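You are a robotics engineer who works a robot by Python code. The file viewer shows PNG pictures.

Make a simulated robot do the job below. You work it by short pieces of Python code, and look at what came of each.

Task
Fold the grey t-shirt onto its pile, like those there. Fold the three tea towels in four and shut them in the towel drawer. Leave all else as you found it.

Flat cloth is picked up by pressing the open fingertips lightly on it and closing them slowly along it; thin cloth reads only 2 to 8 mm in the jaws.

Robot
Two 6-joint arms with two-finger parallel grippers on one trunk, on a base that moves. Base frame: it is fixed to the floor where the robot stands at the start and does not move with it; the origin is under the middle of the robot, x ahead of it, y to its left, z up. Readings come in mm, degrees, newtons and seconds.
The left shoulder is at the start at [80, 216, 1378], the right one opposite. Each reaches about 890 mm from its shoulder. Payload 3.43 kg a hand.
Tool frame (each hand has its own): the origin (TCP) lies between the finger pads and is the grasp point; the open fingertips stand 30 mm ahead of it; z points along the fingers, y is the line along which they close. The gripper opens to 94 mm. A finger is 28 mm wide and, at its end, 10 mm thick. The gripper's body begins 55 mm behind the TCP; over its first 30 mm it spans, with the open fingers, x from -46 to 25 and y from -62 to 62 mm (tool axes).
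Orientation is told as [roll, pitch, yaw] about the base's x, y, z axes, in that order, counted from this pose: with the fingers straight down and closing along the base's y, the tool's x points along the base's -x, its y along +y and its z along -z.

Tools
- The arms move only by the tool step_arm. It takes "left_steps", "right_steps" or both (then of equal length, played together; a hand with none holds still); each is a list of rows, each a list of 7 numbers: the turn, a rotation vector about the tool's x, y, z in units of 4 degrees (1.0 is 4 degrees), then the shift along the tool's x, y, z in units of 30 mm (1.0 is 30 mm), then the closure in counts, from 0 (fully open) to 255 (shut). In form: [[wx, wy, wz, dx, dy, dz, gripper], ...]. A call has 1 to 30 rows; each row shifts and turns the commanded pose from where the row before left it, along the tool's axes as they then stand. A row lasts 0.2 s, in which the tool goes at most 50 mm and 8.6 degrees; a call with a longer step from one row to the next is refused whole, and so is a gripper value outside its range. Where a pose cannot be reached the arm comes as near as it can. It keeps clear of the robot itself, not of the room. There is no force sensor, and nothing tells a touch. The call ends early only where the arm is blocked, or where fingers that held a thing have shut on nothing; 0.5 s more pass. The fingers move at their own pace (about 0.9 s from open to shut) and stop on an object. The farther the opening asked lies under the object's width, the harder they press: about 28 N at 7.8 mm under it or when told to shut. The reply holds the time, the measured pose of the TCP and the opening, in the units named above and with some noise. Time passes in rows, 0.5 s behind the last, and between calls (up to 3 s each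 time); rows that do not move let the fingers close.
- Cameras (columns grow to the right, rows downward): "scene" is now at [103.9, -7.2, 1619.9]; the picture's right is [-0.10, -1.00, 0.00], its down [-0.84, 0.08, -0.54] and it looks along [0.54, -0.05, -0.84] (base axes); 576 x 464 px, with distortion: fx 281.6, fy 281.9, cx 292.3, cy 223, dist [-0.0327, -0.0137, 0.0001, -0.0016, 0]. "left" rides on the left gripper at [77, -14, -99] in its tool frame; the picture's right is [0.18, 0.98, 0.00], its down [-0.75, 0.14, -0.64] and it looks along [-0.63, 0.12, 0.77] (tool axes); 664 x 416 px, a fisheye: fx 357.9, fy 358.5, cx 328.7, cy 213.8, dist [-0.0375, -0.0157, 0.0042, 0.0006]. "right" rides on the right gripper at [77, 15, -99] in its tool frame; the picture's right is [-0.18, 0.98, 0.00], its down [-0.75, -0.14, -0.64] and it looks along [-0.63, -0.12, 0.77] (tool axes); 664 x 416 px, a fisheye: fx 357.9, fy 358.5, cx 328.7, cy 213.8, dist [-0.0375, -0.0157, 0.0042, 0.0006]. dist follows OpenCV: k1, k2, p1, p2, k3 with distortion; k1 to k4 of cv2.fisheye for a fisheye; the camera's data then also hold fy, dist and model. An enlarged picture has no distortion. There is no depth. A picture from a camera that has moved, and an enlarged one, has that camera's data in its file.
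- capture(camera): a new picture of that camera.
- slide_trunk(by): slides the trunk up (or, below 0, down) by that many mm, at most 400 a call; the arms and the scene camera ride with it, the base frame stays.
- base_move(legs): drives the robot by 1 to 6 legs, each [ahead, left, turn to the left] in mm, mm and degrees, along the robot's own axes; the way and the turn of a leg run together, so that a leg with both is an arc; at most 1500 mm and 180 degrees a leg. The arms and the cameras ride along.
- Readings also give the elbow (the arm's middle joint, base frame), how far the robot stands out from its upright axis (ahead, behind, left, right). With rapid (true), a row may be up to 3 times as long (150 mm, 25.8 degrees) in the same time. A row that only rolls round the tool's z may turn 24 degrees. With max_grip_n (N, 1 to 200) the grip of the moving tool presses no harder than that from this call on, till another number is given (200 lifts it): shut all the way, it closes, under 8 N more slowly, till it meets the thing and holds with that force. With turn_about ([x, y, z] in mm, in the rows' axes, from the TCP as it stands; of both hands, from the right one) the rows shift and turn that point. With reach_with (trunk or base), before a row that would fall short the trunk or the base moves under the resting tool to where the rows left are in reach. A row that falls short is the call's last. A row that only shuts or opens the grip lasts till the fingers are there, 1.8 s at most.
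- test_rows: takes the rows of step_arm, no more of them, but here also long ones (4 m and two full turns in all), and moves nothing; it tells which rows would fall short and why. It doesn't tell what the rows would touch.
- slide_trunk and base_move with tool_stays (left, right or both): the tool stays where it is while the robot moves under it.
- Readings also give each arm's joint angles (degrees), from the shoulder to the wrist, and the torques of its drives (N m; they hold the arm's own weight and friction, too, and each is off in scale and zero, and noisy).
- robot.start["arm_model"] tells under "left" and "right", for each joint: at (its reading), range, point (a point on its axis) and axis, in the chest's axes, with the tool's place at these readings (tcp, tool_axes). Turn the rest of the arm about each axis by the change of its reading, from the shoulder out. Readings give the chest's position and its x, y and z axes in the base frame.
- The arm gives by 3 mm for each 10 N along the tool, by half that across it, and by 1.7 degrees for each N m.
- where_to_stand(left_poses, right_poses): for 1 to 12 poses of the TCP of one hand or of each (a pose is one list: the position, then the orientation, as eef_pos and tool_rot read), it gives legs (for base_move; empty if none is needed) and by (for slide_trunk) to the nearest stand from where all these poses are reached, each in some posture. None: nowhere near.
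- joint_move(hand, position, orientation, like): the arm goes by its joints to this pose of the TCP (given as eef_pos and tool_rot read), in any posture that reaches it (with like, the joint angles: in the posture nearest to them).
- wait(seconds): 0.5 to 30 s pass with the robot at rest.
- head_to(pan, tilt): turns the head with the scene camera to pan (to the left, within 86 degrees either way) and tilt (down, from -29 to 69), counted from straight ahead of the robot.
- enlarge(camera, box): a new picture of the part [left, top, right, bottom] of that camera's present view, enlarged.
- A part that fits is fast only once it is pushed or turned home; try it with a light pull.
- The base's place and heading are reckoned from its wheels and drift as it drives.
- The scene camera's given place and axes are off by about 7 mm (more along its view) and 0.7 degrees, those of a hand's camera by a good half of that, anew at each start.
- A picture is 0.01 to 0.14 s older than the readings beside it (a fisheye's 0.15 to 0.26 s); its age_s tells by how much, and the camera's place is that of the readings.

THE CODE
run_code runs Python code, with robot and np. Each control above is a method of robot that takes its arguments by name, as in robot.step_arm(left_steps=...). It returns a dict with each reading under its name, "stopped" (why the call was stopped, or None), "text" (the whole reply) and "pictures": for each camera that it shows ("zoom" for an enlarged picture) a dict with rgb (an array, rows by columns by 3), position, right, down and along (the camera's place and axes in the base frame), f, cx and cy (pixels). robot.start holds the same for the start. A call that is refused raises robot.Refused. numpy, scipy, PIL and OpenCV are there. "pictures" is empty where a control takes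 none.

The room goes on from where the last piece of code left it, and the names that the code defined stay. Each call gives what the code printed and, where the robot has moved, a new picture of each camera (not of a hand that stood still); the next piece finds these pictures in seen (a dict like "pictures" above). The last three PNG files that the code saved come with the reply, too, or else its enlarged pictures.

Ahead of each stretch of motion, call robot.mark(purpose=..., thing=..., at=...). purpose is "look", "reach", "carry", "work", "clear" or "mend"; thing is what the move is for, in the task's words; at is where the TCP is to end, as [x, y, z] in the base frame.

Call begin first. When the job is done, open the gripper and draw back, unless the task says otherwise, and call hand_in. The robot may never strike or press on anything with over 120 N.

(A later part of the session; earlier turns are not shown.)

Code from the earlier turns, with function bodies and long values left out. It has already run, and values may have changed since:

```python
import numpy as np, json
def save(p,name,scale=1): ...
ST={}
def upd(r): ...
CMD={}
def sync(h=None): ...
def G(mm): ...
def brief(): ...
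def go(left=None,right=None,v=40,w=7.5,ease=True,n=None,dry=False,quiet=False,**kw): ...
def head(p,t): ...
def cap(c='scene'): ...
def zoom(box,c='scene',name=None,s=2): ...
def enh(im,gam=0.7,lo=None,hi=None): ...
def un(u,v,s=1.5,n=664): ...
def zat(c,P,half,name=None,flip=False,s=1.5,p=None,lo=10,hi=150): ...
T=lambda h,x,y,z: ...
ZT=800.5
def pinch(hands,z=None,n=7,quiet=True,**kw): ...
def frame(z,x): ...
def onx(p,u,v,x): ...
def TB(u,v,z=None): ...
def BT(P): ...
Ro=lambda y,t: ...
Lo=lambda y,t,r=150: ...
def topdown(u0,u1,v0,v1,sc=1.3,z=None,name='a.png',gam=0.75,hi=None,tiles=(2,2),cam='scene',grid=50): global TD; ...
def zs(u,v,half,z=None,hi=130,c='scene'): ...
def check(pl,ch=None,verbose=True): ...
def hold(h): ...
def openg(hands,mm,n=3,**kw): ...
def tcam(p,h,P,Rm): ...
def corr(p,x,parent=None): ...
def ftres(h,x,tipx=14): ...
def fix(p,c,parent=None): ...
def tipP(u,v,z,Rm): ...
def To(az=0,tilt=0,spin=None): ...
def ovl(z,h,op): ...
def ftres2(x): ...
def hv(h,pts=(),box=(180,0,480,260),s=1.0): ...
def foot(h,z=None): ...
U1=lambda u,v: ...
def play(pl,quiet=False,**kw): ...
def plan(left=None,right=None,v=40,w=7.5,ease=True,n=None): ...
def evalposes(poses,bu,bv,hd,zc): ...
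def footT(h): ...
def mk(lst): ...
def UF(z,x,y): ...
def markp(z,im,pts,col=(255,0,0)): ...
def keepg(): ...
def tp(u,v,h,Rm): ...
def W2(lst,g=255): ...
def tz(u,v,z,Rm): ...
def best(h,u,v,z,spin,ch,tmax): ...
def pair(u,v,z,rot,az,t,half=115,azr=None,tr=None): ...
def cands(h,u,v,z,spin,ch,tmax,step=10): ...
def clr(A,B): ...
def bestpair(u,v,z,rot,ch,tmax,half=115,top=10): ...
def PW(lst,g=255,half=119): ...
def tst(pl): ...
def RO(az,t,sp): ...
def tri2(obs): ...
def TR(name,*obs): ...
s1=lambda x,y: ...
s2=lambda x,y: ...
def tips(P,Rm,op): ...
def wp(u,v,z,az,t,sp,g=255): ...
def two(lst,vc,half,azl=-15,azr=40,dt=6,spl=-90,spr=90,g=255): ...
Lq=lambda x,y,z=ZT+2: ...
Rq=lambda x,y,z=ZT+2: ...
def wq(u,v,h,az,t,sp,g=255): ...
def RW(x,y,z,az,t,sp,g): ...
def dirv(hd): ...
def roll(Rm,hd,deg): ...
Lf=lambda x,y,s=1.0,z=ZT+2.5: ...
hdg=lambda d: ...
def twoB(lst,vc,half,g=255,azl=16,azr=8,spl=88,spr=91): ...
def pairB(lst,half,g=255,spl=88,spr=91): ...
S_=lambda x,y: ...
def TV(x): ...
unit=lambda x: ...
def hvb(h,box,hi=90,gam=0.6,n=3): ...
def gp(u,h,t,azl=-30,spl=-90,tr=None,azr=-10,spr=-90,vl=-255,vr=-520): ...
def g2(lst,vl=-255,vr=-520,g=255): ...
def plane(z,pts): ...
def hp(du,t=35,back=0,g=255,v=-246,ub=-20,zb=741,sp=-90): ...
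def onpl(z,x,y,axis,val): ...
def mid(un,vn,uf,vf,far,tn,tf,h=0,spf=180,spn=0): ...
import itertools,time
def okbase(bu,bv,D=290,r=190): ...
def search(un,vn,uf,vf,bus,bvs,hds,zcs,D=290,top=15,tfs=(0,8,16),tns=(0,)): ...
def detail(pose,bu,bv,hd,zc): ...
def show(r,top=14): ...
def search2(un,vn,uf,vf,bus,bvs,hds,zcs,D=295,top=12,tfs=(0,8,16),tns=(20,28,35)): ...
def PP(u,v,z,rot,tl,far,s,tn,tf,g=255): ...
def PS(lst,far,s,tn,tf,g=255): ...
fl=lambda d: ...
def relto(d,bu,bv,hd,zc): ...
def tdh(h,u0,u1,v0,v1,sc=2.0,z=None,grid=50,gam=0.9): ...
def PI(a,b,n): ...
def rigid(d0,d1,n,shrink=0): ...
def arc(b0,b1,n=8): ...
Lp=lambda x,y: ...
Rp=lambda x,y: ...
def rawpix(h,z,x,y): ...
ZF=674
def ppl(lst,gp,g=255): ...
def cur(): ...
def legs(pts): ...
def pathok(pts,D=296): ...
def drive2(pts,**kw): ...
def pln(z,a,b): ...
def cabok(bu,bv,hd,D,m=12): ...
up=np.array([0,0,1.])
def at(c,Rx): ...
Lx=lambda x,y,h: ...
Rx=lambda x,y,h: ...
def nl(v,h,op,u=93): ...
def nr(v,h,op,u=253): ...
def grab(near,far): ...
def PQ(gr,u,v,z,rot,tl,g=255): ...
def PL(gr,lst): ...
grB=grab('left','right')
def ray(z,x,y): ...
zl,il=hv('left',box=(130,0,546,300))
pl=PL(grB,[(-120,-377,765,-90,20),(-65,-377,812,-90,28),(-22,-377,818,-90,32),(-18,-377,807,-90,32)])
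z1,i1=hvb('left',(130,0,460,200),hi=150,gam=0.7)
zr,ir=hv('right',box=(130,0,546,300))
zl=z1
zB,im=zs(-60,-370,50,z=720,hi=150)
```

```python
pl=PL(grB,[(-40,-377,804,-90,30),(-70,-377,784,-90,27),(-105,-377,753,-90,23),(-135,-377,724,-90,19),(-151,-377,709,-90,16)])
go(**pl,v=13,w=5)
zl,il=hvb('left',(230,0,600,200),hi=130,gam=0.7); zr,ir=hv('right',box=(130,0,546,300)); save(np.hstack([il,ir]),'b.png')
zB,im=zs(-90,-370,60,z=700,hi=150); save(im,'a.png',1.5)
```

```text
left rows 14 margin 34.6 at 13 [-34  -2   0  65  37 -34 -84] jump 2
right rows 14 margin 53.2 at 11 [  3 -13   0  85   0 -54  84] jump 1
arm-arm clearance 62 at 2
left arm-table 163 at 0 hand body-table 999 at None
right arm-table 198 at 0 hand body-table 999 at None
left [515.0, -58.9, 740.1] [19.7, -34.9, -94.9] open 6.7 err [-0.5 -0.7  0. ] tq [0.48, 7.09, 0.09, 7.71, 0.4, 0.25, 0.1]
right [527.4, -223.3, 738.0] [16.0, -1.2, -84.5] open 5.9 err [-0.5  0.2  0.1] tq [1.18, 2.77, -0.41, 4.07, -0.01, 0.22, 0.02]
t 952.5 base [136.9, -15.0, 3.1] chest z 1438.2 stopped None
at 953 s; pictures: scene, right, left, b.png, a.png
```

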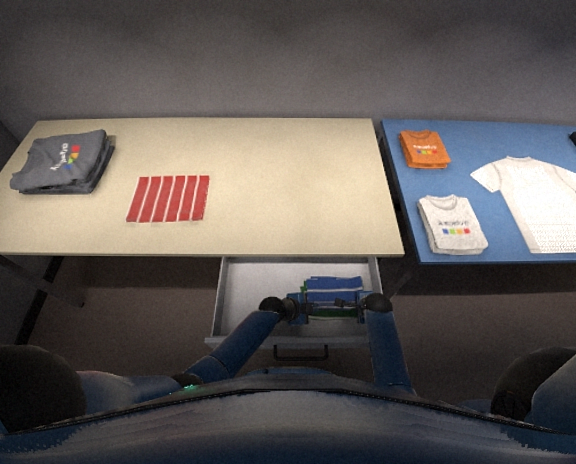

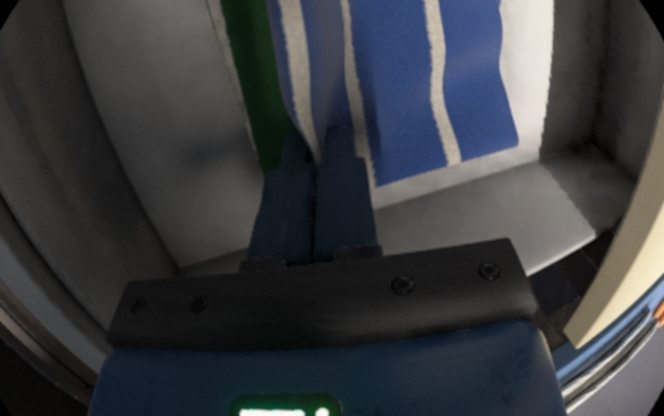

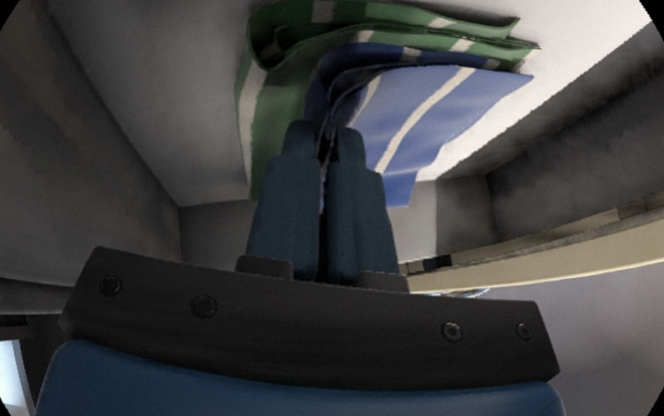

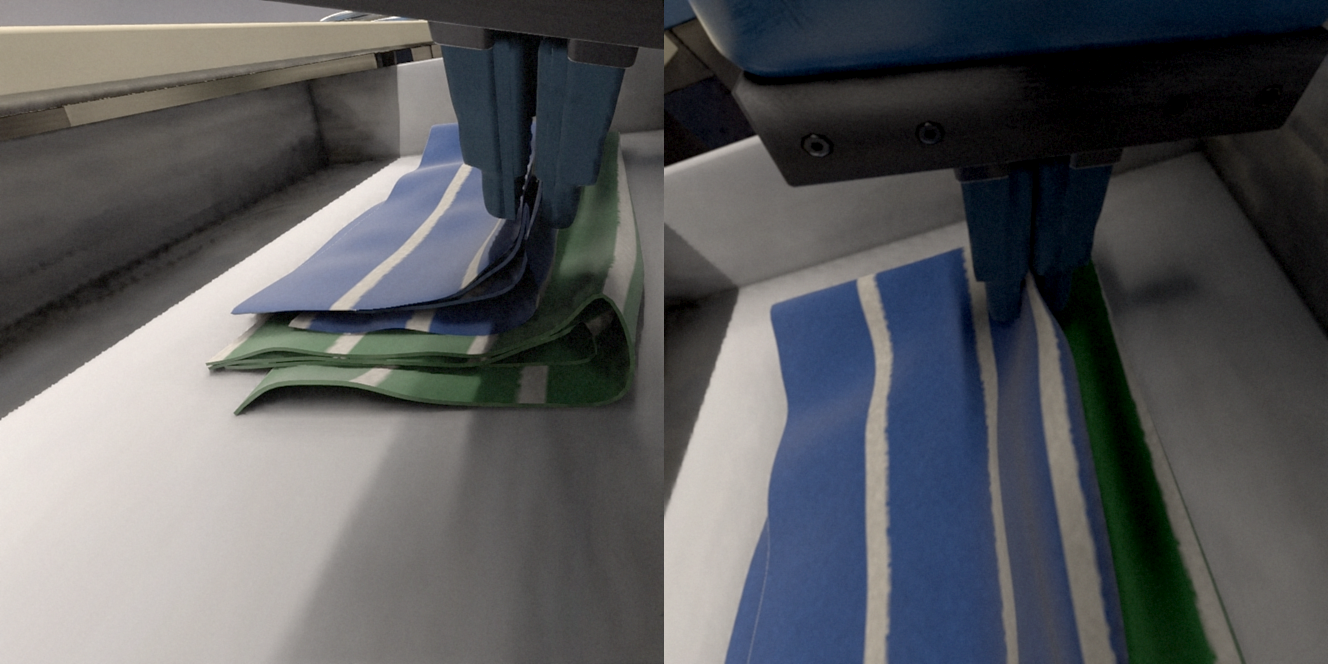

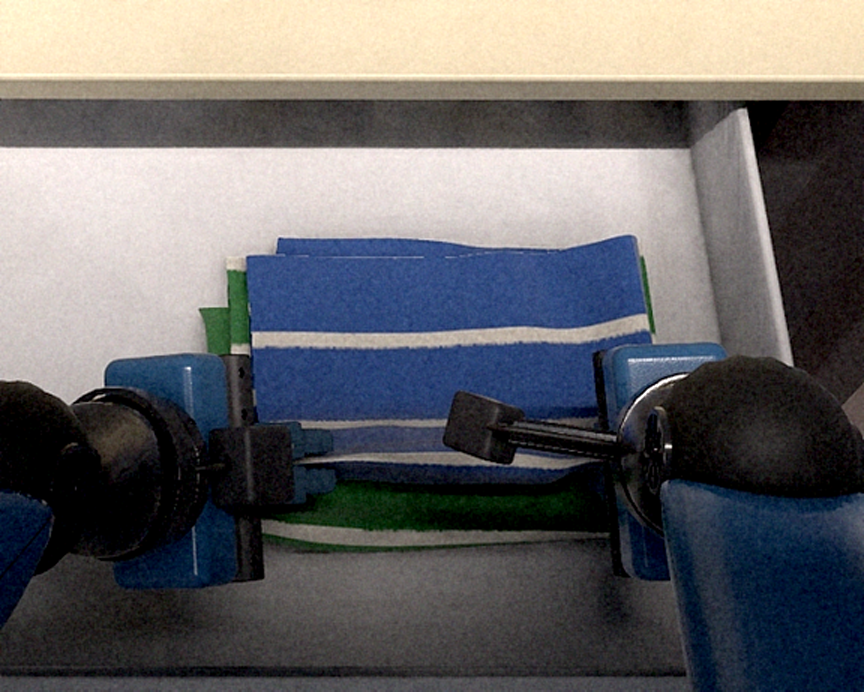

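```python
go(**PL(grB,[(-163,-377,701,-90,15)]),v=7,w=4)
pl={}
for h in('left','right'):
    p,Rm,g=CMD[h]; fw=TV([1,0,0])
    pl[h]=[(p,Rm,G(30)),(p+up*1.5,Rm,G(30)),(p+up*5,Rm,G(30)),(p+up*10-fw*2,Rm,G(30)),(p+up*18-fw*7,Rm,G(30)),(p+up*28-fw*14,Rm,G(30)),(p+up*45-fw*18,Rm,G(30)),(p+up*70-fw*14,Rm,G(30))]
robot.mark(purpose='clear',thing='blue tea towel',at=list(pl['left'][-1][0].round()))
play(pl,quiet=True); brief()
zl,il=hvb('left',(200,0,560,200),hi=130,gam=0.7); zr,ir=hv('right',box=(130,0,546,300)); save(np.hstack([il,ir]),'b.png')
zB,im=zs(-90,-370,60,z=700,hi=150); save(im,'a.png',1.5)
```

```text
left rows 4 margin 33.3 at 3 [-35  -2   0  64  38 -33 -84] jump 0
right rows 4 margin 52.6 at 3 [  4 -13   0  82   0 -54  84] jump 0
arm-arm clearance 62 at 3
left arm-table 179 at 0 hand body-table 999 at None
right arm-table 200 at 0 hand body-table 999 at None
left [503.6, -59.6, 732.2] [18.6, -35.0, -94.2] open 6.7 err [-0.5 -0.6 -0. ] tq [0.61, 6.9, 0.17, 7.33, 0.49, 0.19, 0.05]
right [516.5, -223.9, 730.1] [15.2, -1.6, -84.5] open 5.9 err [0.  0.4 0. ] tq [1.05, 3.17, -0.45, 3.73, -0.02, 0.3, 0.02]
t 953.8 base [136.9, -15.0, 3.1] chest z 1438.2 stopped None
left [490.0, -60.2, 801.7] [18.6, -35.0, -94.2] open 29.7 err [-0.1 -0.2 -0.5] tq [1.24, 4.98, 0.02, 8.63, 0.44, 0.28, 0.1]
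right [502.3, -225.2, 799.7] [15.1, -1.6, -84.5] open 30.0 err [-0.2  0.1 -0.4] tq [0.56, 1.33, -0.32, 4.8, -0.08, 0.27, 0.06]
t 956.4 base [136.9, -15.0, 3.1] chest z 1438.2 stopped None
at 956 s; pictures: scene, right, left, b.png, a.png
```

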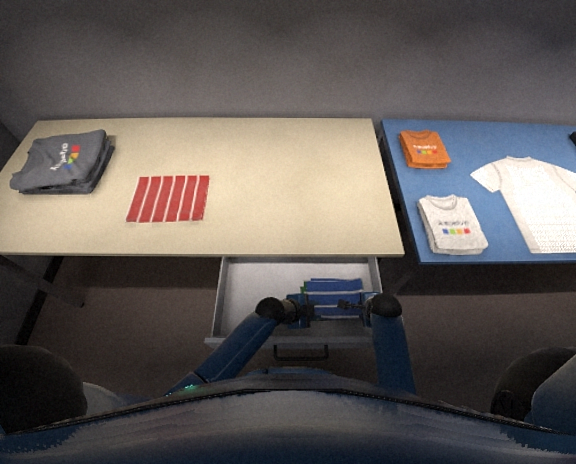

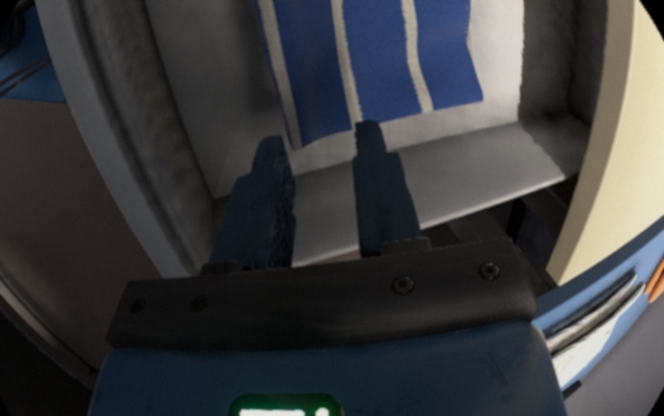

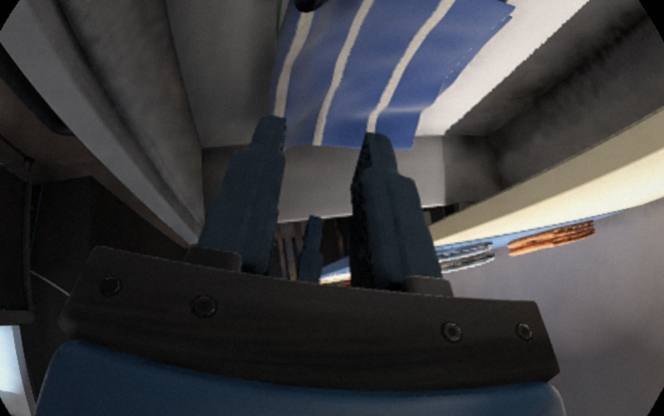

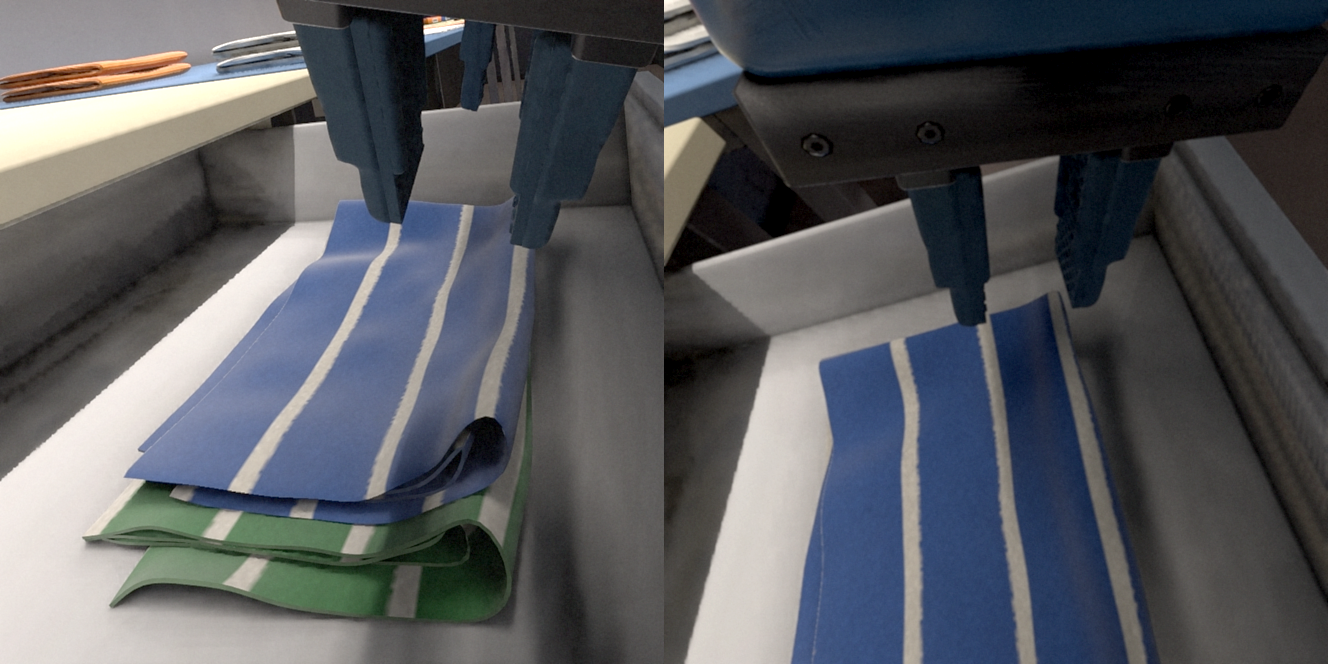

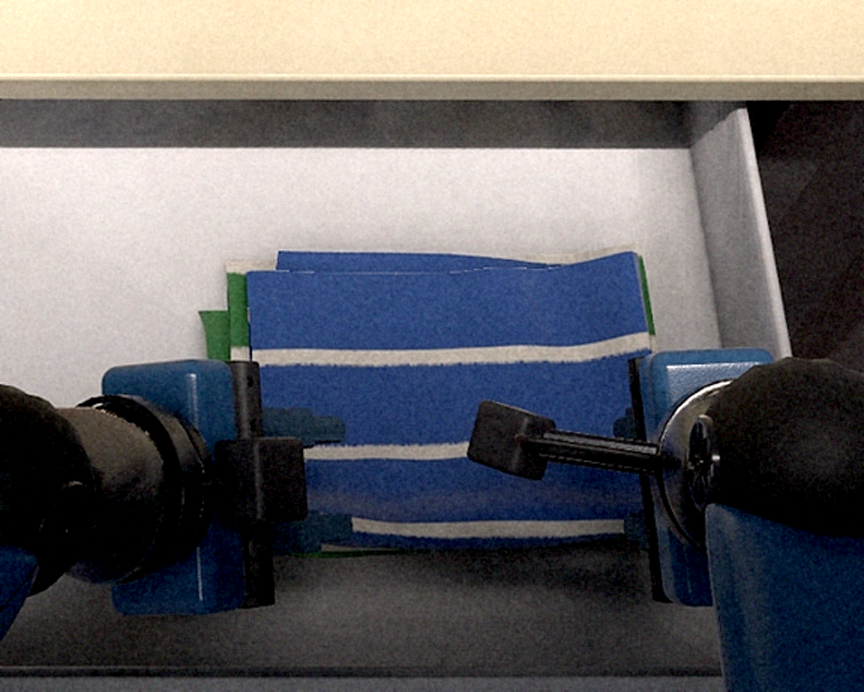

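```python
res=[]
for bu,bv,hd in itertools.product([-300,-330,-360,-390],range(330,480,30),[-25,-30,-35,-40,-45]):
    if not cabok(bu,bv,hd,296,m=40): continue
    for zc,tn,tf in itertools.product([1290,1320,1350,1380],[20,24],[0]):
        m,c=evalposes([fl(PP(254,259,ZT+h,1,0,'left',186,tn,tf)) for h in(0,50)],bu,bv,hd,zc)
        res.append((round(float(min(m,c/3,14)-0.1*tn-0.004*np.hypot(bu+535,bv+100)-0.03*abs(hd)),1),float(m),c,bu,bv,hd,zc,tn,tf))
res.sort(reverse=True)
for r in res[:10]: print(r)
```

```text
(9.0, 15.0, 43, -300, 420, -25, 1320, 20, 0)
(8.8, 16.9, 43, -300, 420, -30, 1350, 20, 0)
(8.8, 14.1, 43, -330, 450, -30, 1290, 20, 0)
(8.7, 19.5, 42, -300, 420, -35, 1380, 20, 0)
(8.7, 17.5, 45, -300, 390, -25, 1350, 24, 0)
(8.7, 14.5, 49, -300, 450, -30, 1320, 20, 0)
(8.6, 16.6, 49, -300, 450, -35, 1350, 20, 0)
(8.6, 15.5, 42, -330, 450, -35, 1320, 20, 0)
(8.6, 15.0, 50, -300, 420, -25, 1320, 24, 0)
(8.5, 19.4, 45, -300, 390, -30, 1380, 24, 0)
at 956 s; pictures: none, as the robot has not moved
```

```python
gR=dict(far='left',s=186,tn=22,tf=0); stR=(-300,420,-30,1350)
hov=relto(PP(254,259,ZT+50,1,0,g=G(62),**gR),*stR)
for h in hov: print(h,BT(hov[h][0]).round())
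L=[wp(-160,-275,ZT+45,-55,34,-72,G(36)),wp(-40,-150,ZT+105,-15,20,-22,G(50)),hov['left']]
R=[wp(-165,-440,ZT+40,0,15,-72,G(36)),wp(-110,-290,ZT+100,15,20,-22,G(50)),hov['right']]
go(left=L,right=R,v=42,w=8,dry=True); tst(plan(left=L,right=R,v=42,w=8))
pts=[(-530,200,-5),stR[:3]]; print(pathok(pts,D=296),legs(pts))
print([(round(a),round(b),round(c)) for a,b,c in arc(pts[0],pts[1],5)])
```

```text
left [107. -41. 968.]
right [ -52. -134.  972.]
left rows 20 margin 15.8 at 17 [ -5  28   0  74  -1 -99  28] jump 11
right rows 20 margin 27.3 at 16 [-36   6   0 103  -3 -88  19] jump 5
arm-arm clearance 22 at 10
left arm-table 239 at 0 hand body-table 206 at 11
right arm-table 261 at 0 hand body-table 999 at None
every row is in reach
[True, True, True, True, True, True, True, True, True, True, True, True, True, True, True, True, True, True] [[-16.85331183388048, 421.01114895966225, -4.1], [154.42169883403812, 281.2054918610396, -25.0]]
[(-530, 200, -5), (-492, 252, -10), (-450, 300, -15), (-403, 344, -20), (-353, 384, -25), (-300, 420, -30)]
at 956 s; pictures: scene
```

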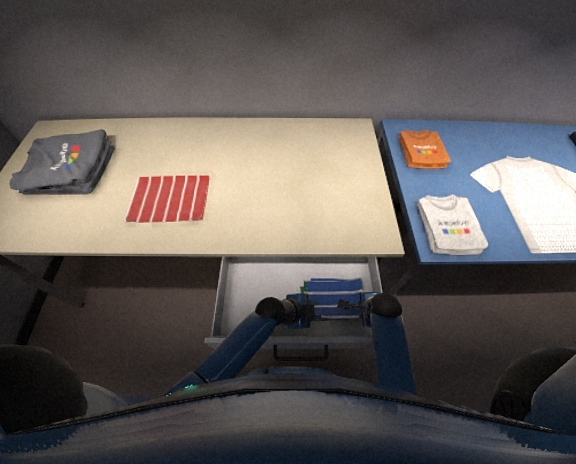

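```python
L=[wp(-150,-255,ZT+45,-55,34,-72,G(36)),wp(-20,-115,ZT+105,-15,20,-22,G(50)),hov['left']]
R=[wp(-165,-445,ZT+40,0,15,-72,G(36)),wp(-115,-310,ZT+100,15,20,-22,G(50)),hov['right']]
robot.mark(purpose='reach',thing='red tea towel',at=list(PP(254,259,ZT+50,1,0,**gR)['left'][0].round()))
go(left=L,right=R,v=42,w=8)
drive2(pts)
upd(robot.slide_trunk(by=stR[3]-ST['chest position'][2])); sync()
for h in('left','right'): print(h,BT(T(h,0,0,30)).round(1))
save(np.hstack([tdh('left',80,430,80,440,sc=1.9),tdh('right',80,430,80,440,sc=1.9)]),'a.png')
```

```text
left rows 18 margin 16.4 at 15 [ -4  29   0  74  -1 -99  26] jump 10
right rows 18 margin 27.1 at 14 [-34   4   0 105  -3 -88  20] jump 6
arm-arm clearance 47 at 17
left arm-table 238 at 0 hand body-table 203 at 9
right arm-table 262 at 0 hand body-table 999 at None
left [764.0, 208.6, 969.3] [0.1, 0.1, 34.4] open 61.6 err [-0.3 -0.7  0.8] tq [1.42, 18.58, 0.16, 8.45, 0.11, -0.16, 0.04]
right [611.5, 106.1, 972.7] [0.0, -22.0, 34.4] open 61.9 err [-0.7  0.7  1.1] tq [1.62, 9.7, -0.54, 4.74, -0.01, 0.36, 0.11]
t 960.5 base [136.9, -15.0, 3.1] chest z 1438.2 stopped None
base [-304.5  423.   -29.1] chest [-301.  428. 1438.] None
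left [344.9 276.7 851.8]
right [172.4 271.3 856.4]
at 967 s; pictures: scene, right, left, a.png
```

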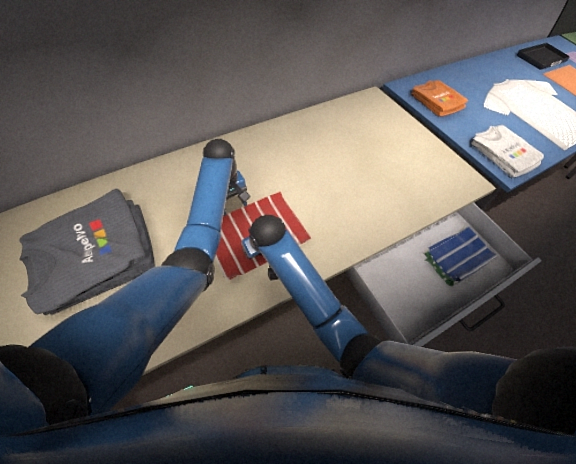

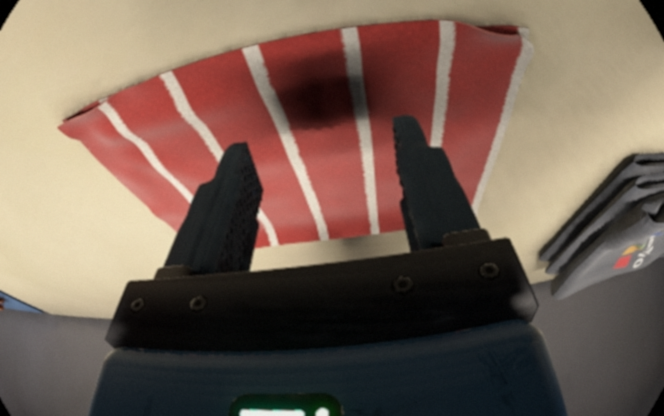

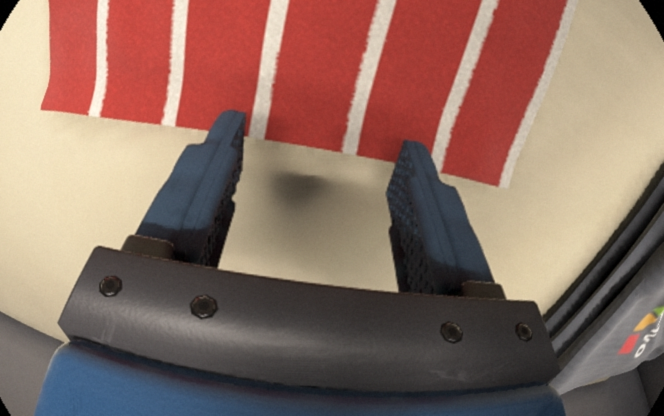

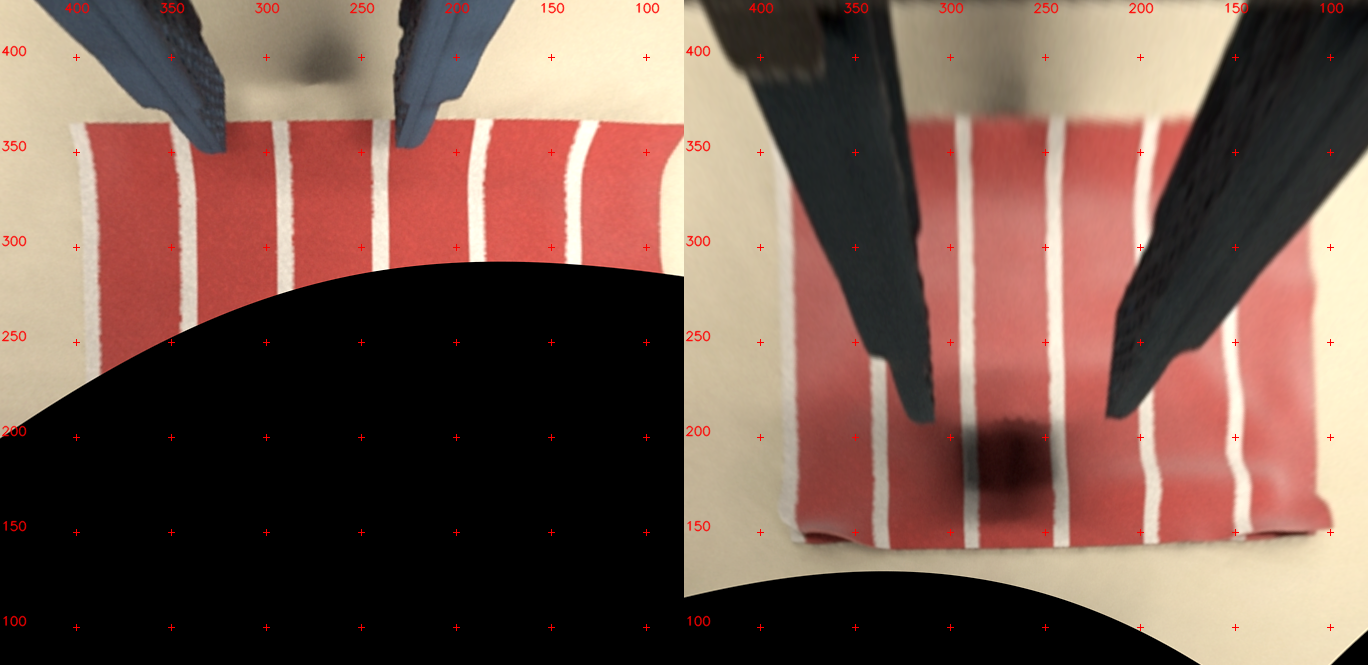

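```python
gR=dict(far='left',s=188,tn=22,tf=0); cR=(252,246)
a=PP(*cR,ZT+28,0,0,g=G(62),**gR); b=PP(*cR,ZT+10,0,0,g=G(62),**gR)
go(left=[a['left'],b['left']],right=[a['right'],b['right']],v=16,w=6)
zl,il=hv('left',box=(150,0,510,300)); zr,ir=hv('right',box=(150,0,510,300)); save(np.hstack([il,ir]),'b.png')
save(np.hstack([tdh('left',80,430,80,440,sc=1.9,z=ZT+7),tdh('right',80,430,80,440,sc=1.9)]),'a.png')
```

```text
left rows 5 margin 14.7 at 4 [ -6  41   0  46   0 -87  35] jump 5
right rows 5 margin 28.2 at 0 [-38  13   0  96  -3 -87   7] jump 3
arm-arm clearance 48 at 0
left arm-table 190 at 4 hand body-table 95 at 4
right arm-table 169 at 4 hand body-table 82 at 4
left [983.1, 512.6, 839.8] [0.2, 0.2, 4.2] open 61.6 err [ 0.1  0.1 -0.7] tq [1.03, 20.47, 0.12, 7.77, 0.09, -0.1, 0.07]
right [797.4, 499.6, 843.1] [0.1, -21.9, 4.1] open 61.9 err [ 0.2  0.1 -0.5] tq [1.01, 9.47, -0.65, 5.01, -0.16, 0.33, 0.01]
t 968.1 base [321.7, 643.6, -25.1] chest z 1350.2 stopped None
at 968 s; pictures: scene, right, left, b.png, a.png
```

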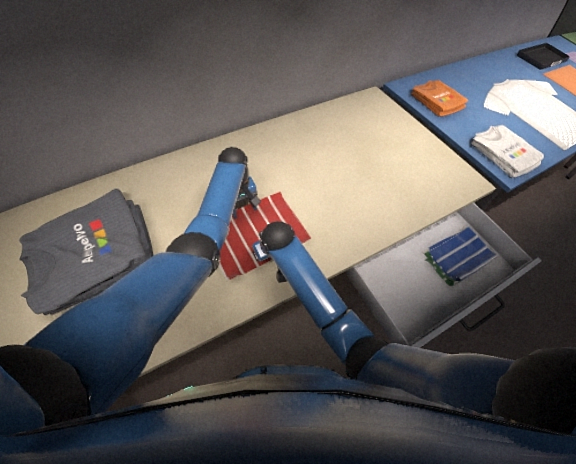

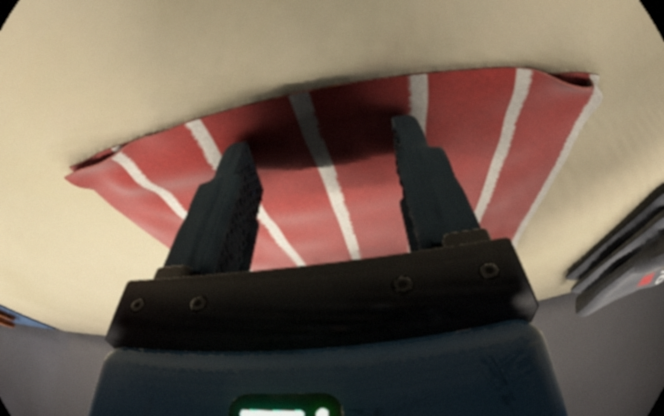

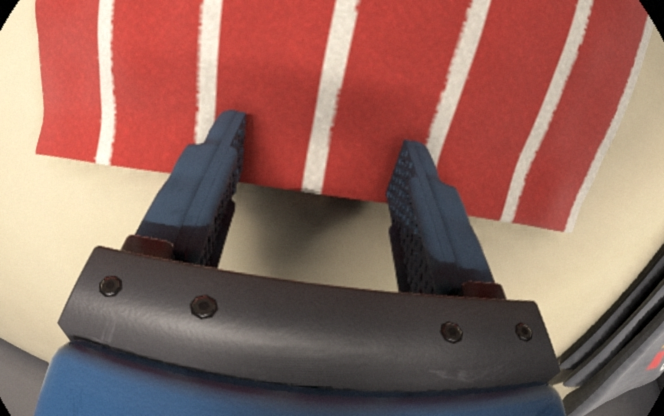

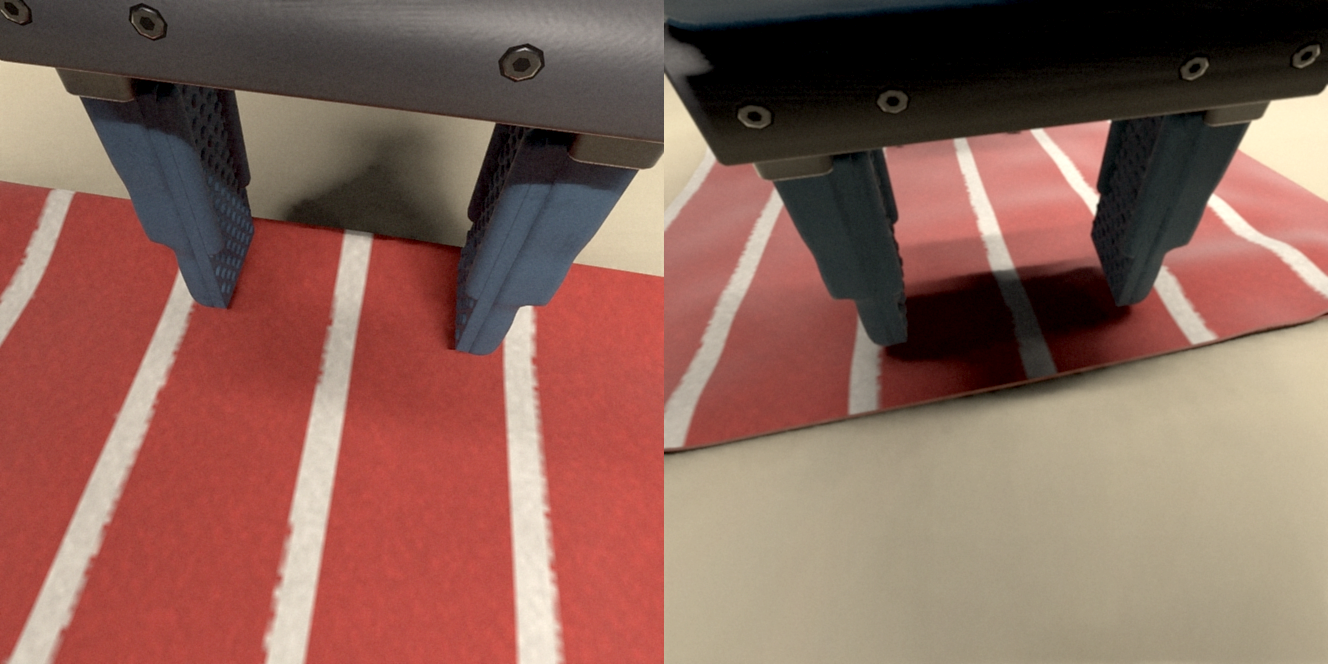

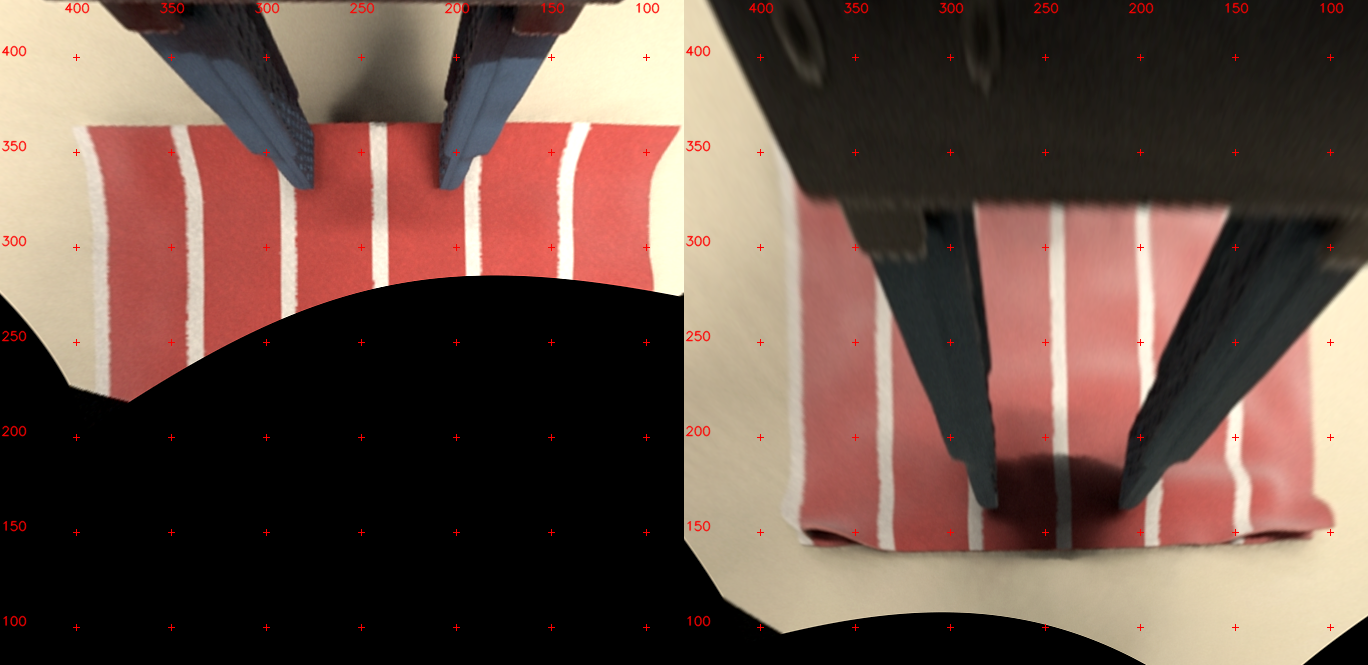

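```python
cR=(252,245.3); m=PP(*cR,ZT+4,0,0,g=G(62),**gR); c=PP(*cR,ZT-1.6,0,0,g=G(62),**gR); c['right']=(c['right'][0]-[0,0,0.6],)+c['right'][1:]
robot.mark(purpose='work',thing='red tea towel',at=list(c['left'][0].round()))
play({h:[m[h],c[h]] for h in c},quiet=True); brief()
play({h:[(CMD[h][0],CMD[h][1],G(x)) for x in(59,56,52,48,44,40,36)] for h in('left','right')},quiet=True)
zl,i1=hvb('left',(200,40,440,240),hi=190,gam=0.8); zr,i2=hvb('right',(200,40,440,200),hi=130,gam=0.7); save(np.hstack([i1,i2]),'b.png')
```

```text
left [983.1, 511.6, 832.2] [0.0, 0.0, 4.2] open 61.6 err [ 0.1 -0.2  3.3] tq [1.02, 17.93, 0.03, 6.31, 0.15, -0.29, 0.05]
right [797.1, 499.1, 835.4] [0.0, -22.3, 4.1] open 61.9 err [-0.1  0.3  4. ] tq [1.08, 6.84, -0.74, 2.39, 0.14, -0.06, -0.02]
t 968.8 base [321.6, 643.6, -25.1] chest z 1350.6 stopped None
at 972 s; pictures: scene, right, left, b.png
```

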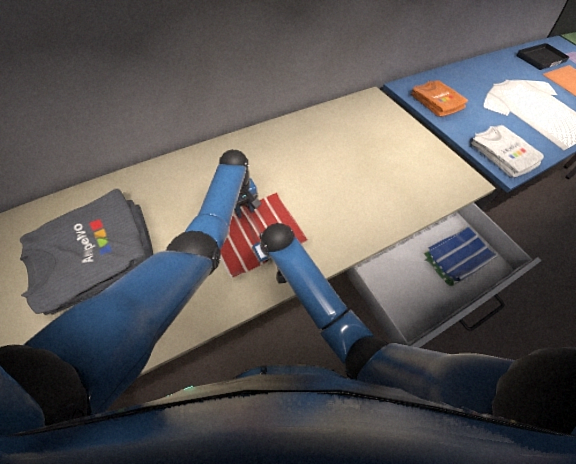

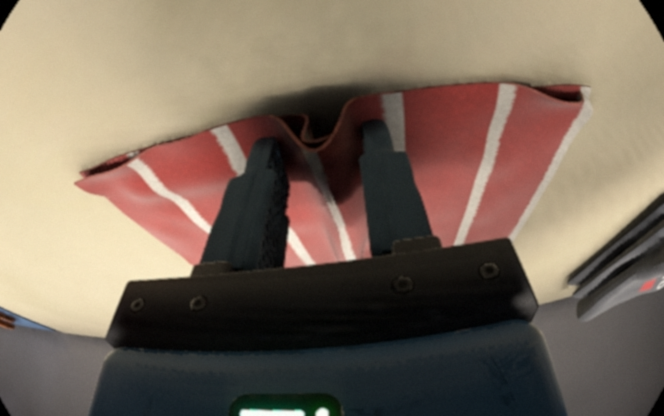

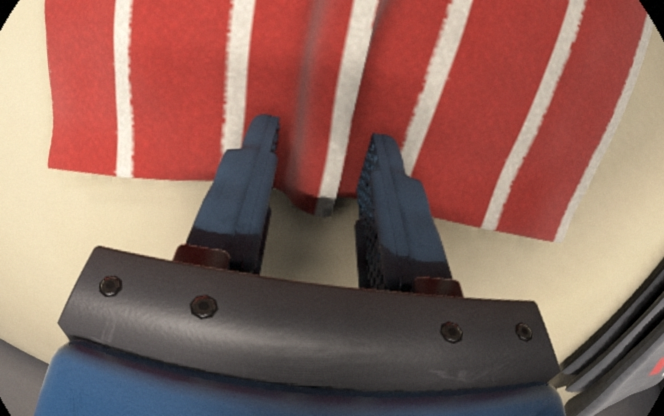

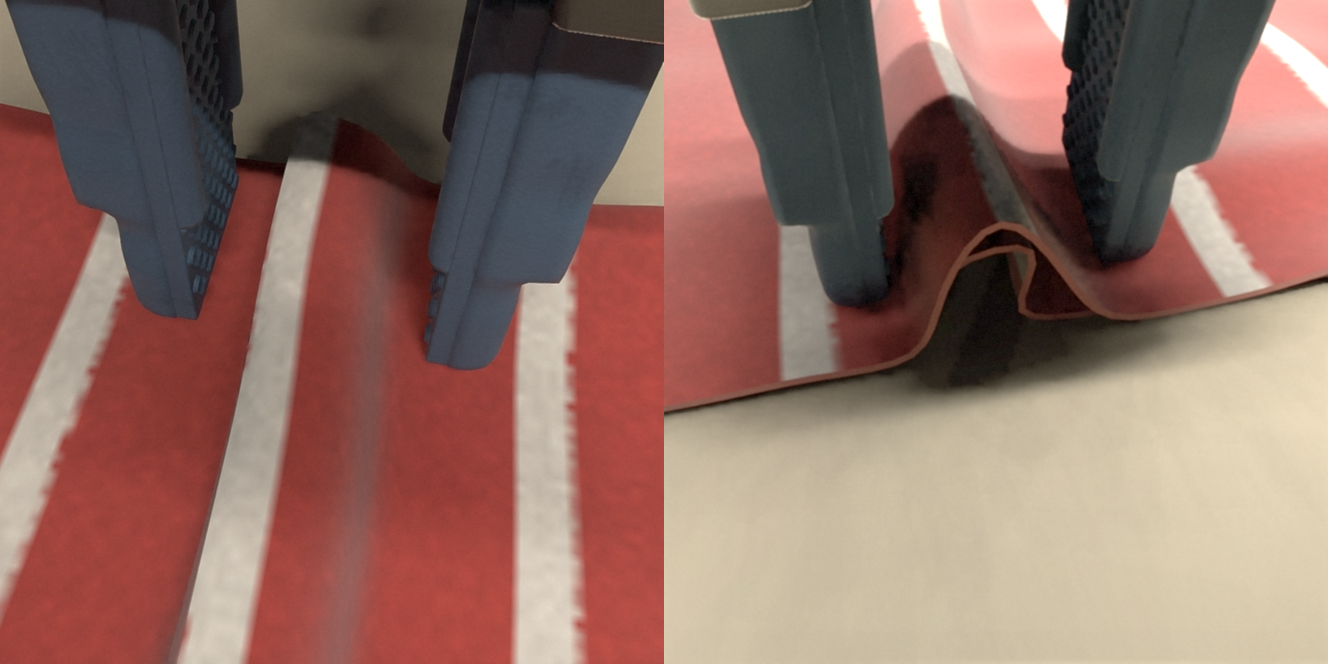

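```python
r=pinch(['left','right'],n=7); print(r['stopped'])
zl,i0=hvb('left',(200,20,440,240),hi=190,gam=0.8); zr,i1=hvb('right',(200,20,440,200),hi=130,gam=0.7); save(np.hstack([i0,i1]),'b.png')
```

```text
pinch [('left', 11.5, [982.9, 511.4, 832.4]), ('right', 6.2, [797.2, 499.6, 835.4])]
None
at 979 s; pictures: scene, right, left, b.png
```

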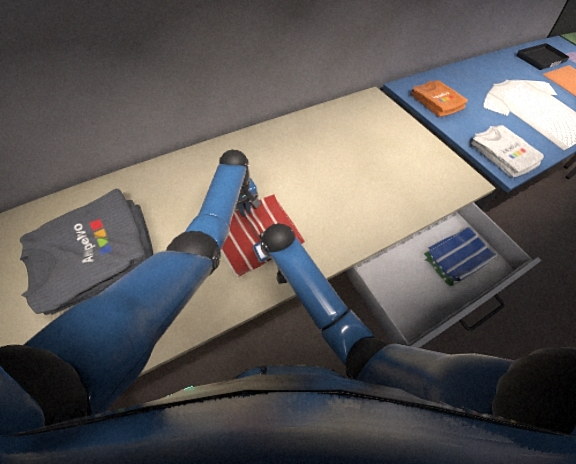

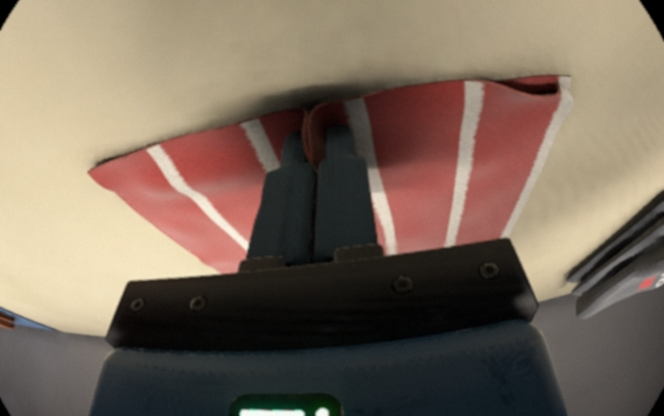

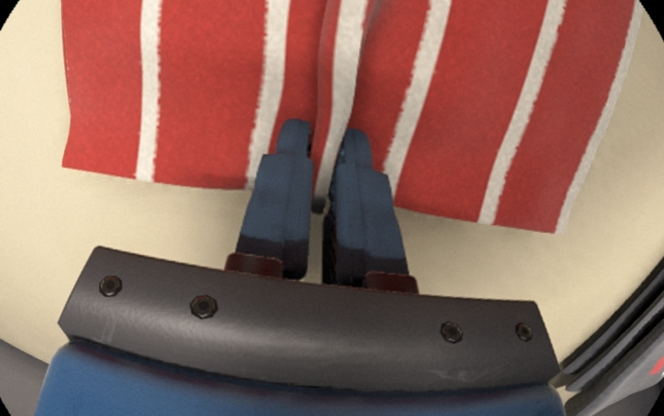

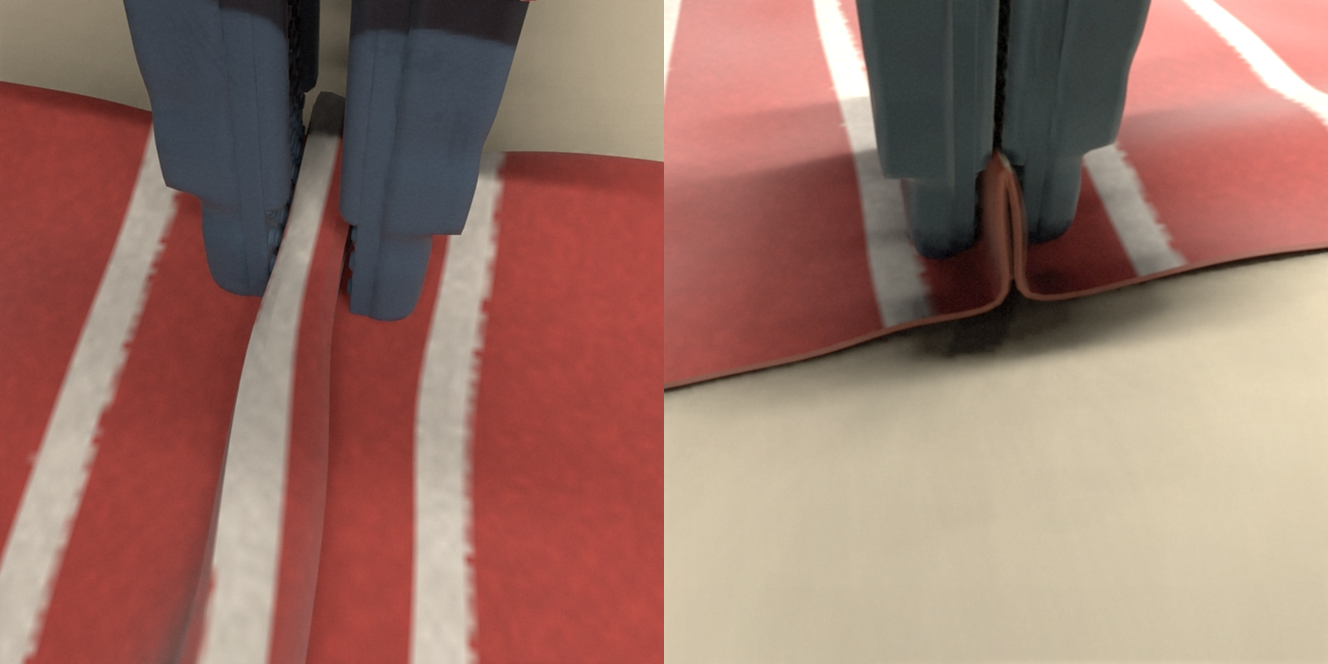

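```python
robot.mark(purpose='work',thing='red tea towel',at=list((CMD['left'][0]+[0,0,165]).round()))
play({h:[(CMD[h][0]+[0,0,z],CMD[h][1],255) for z in(3,8,16,26,36,44)] for h in('left','right')},quiet=True); print(ST['left_opening'],ST['right_opening'],ST['stopped'])
assert ST['left_opening']>3 and ST['right_opening']>3
upd(robot.slide_trunk(by=115)); sync(); brief()
zl,il=hv('left',box=(130,0,546,300)); zr,ir=hv('right',box=(130,0,546,300)); save(np.hstack([il,ir]),'b.png')
zB,im=zs(252,245,70,z=ZT+100,hi=170); save(im,'a.png',1.5)
```

```text
10.9 6.2 None
left [983.4, 512.2, 986.4] [0.1, -0.1, 4.1] open 10.9 err [0. 0. 0.] tq [0.88, 20.19, -0.04, 8.65, 0.06, -0.24, 0.11]
right [797.4, 499.4, 989.5] [0.1, -22.1, 4.1] open 6.2 err [0. 0. 0.] tq [0.82, 10.22, -0.56, 4.61, -0.16, 0.19, -0.03]
t 983.2 base [321.6, 643.6, -25.1] chest z 1464.6 stopped None
at 987 s; pictures: scene, right, left, b.png, a.png
```

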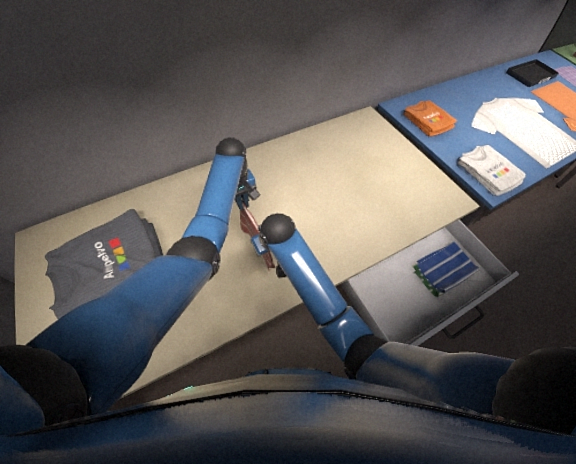

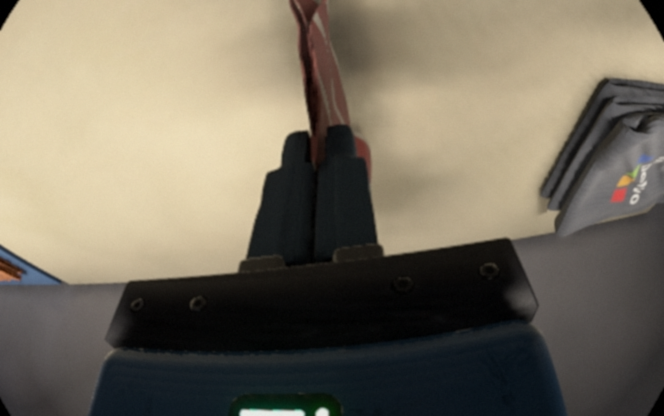

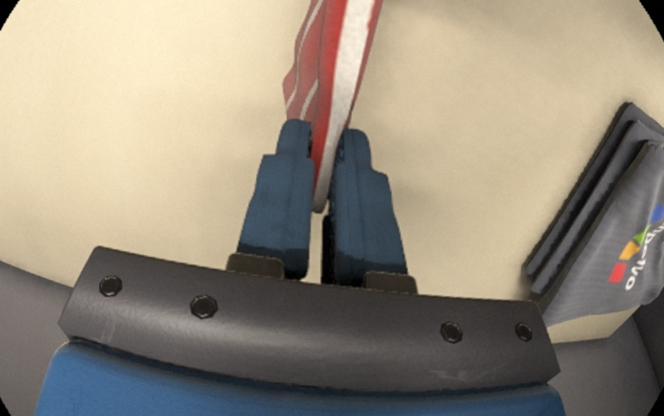

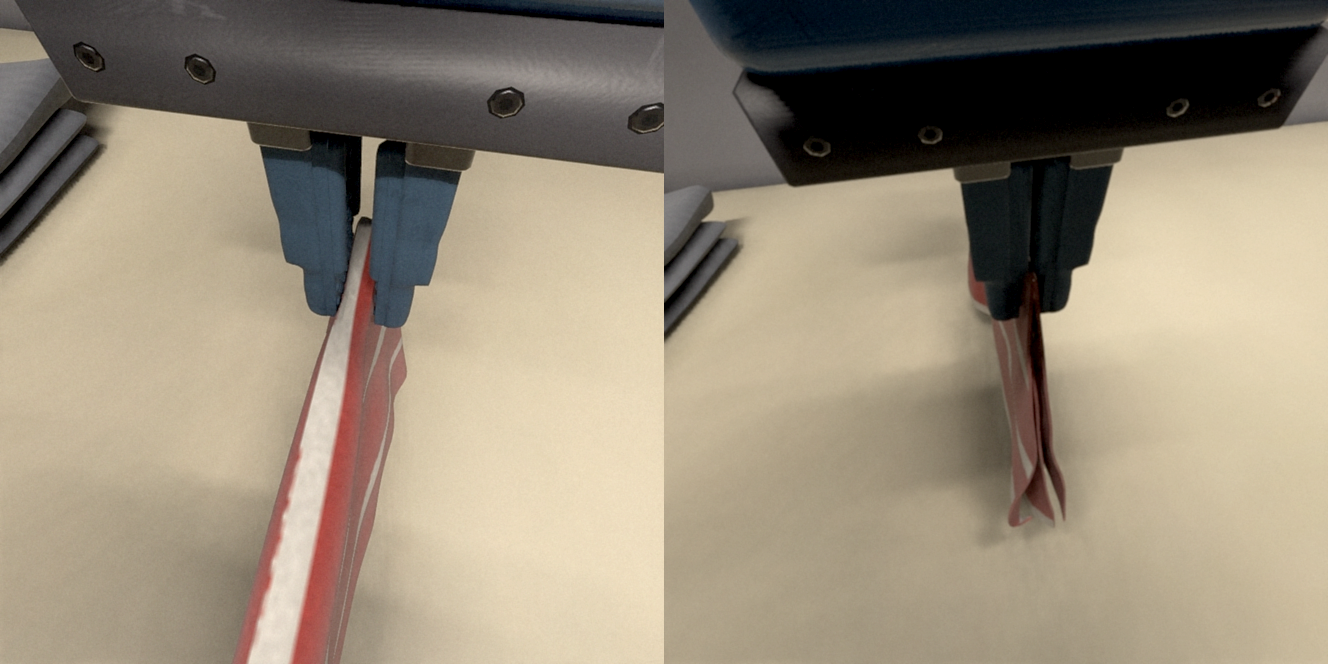

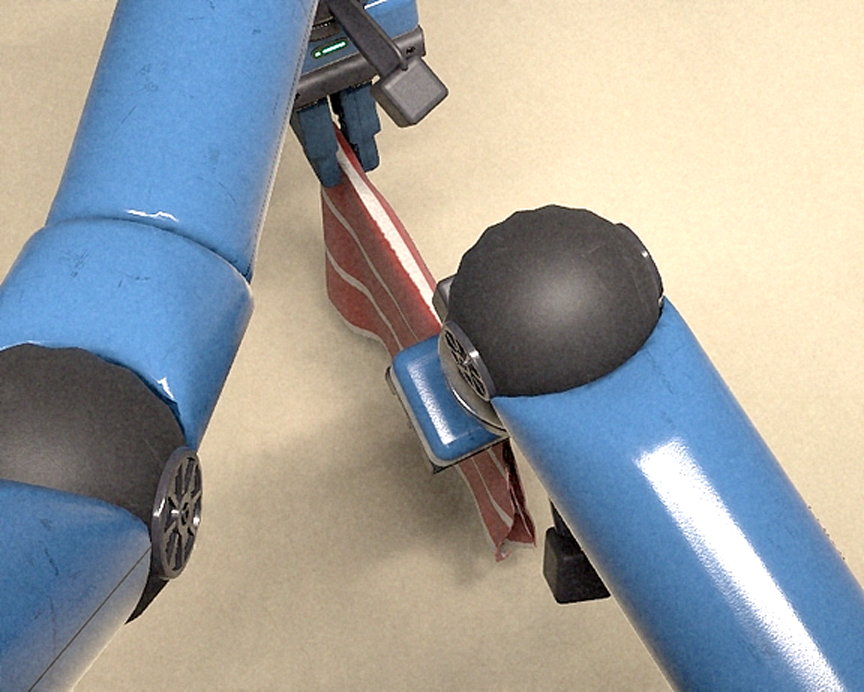

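```python
grR=grab('right','left')
stL=(-535,-160,0,ST['chest position'][2])
pre=PQ(grR,-55,-128,ZT+150,90,20); rp=relto(pre,*stL)
for h in rp: print(h,BT(rp[h][0]).round())
pl=rigid({h:CMD[h] for h in('left','right')},rp,6)
print([evalposes([fl(PQ(grR,*a))],*stL) for a in[(-55,-128,ZT+150,90,20),(-15,-128,ZF+125,90,30),(-165,-128,ZF+12,90,14)]])
pts=[(-520,210,-8),stL[:3]]; print(all(pathok(pts)))
go(**pl,v=30,w=5,dry=True)
```

```text
left [168. 308. 978.]
right [ 77. 145. 981.]
[(np.float64(24.8), 64), (np.float64(51.5), 64), (np.float64(34.4), 64)]
True
left rows 14 margin 17.6 at 4 [ -6  24   0  81   2 -97  56] jump 7
right rows 14 margin 29.5 at 0 [-35  11   0  97  -2 -85   3] jump 7
arm-arm clearance 61 at 0
left arm-table 261 at 10 hand body-table 209 at 13
right arm-table 299 at 5 hand body-table 201 at 10
at 987 s; pictures: none, as the robot has not moved
```

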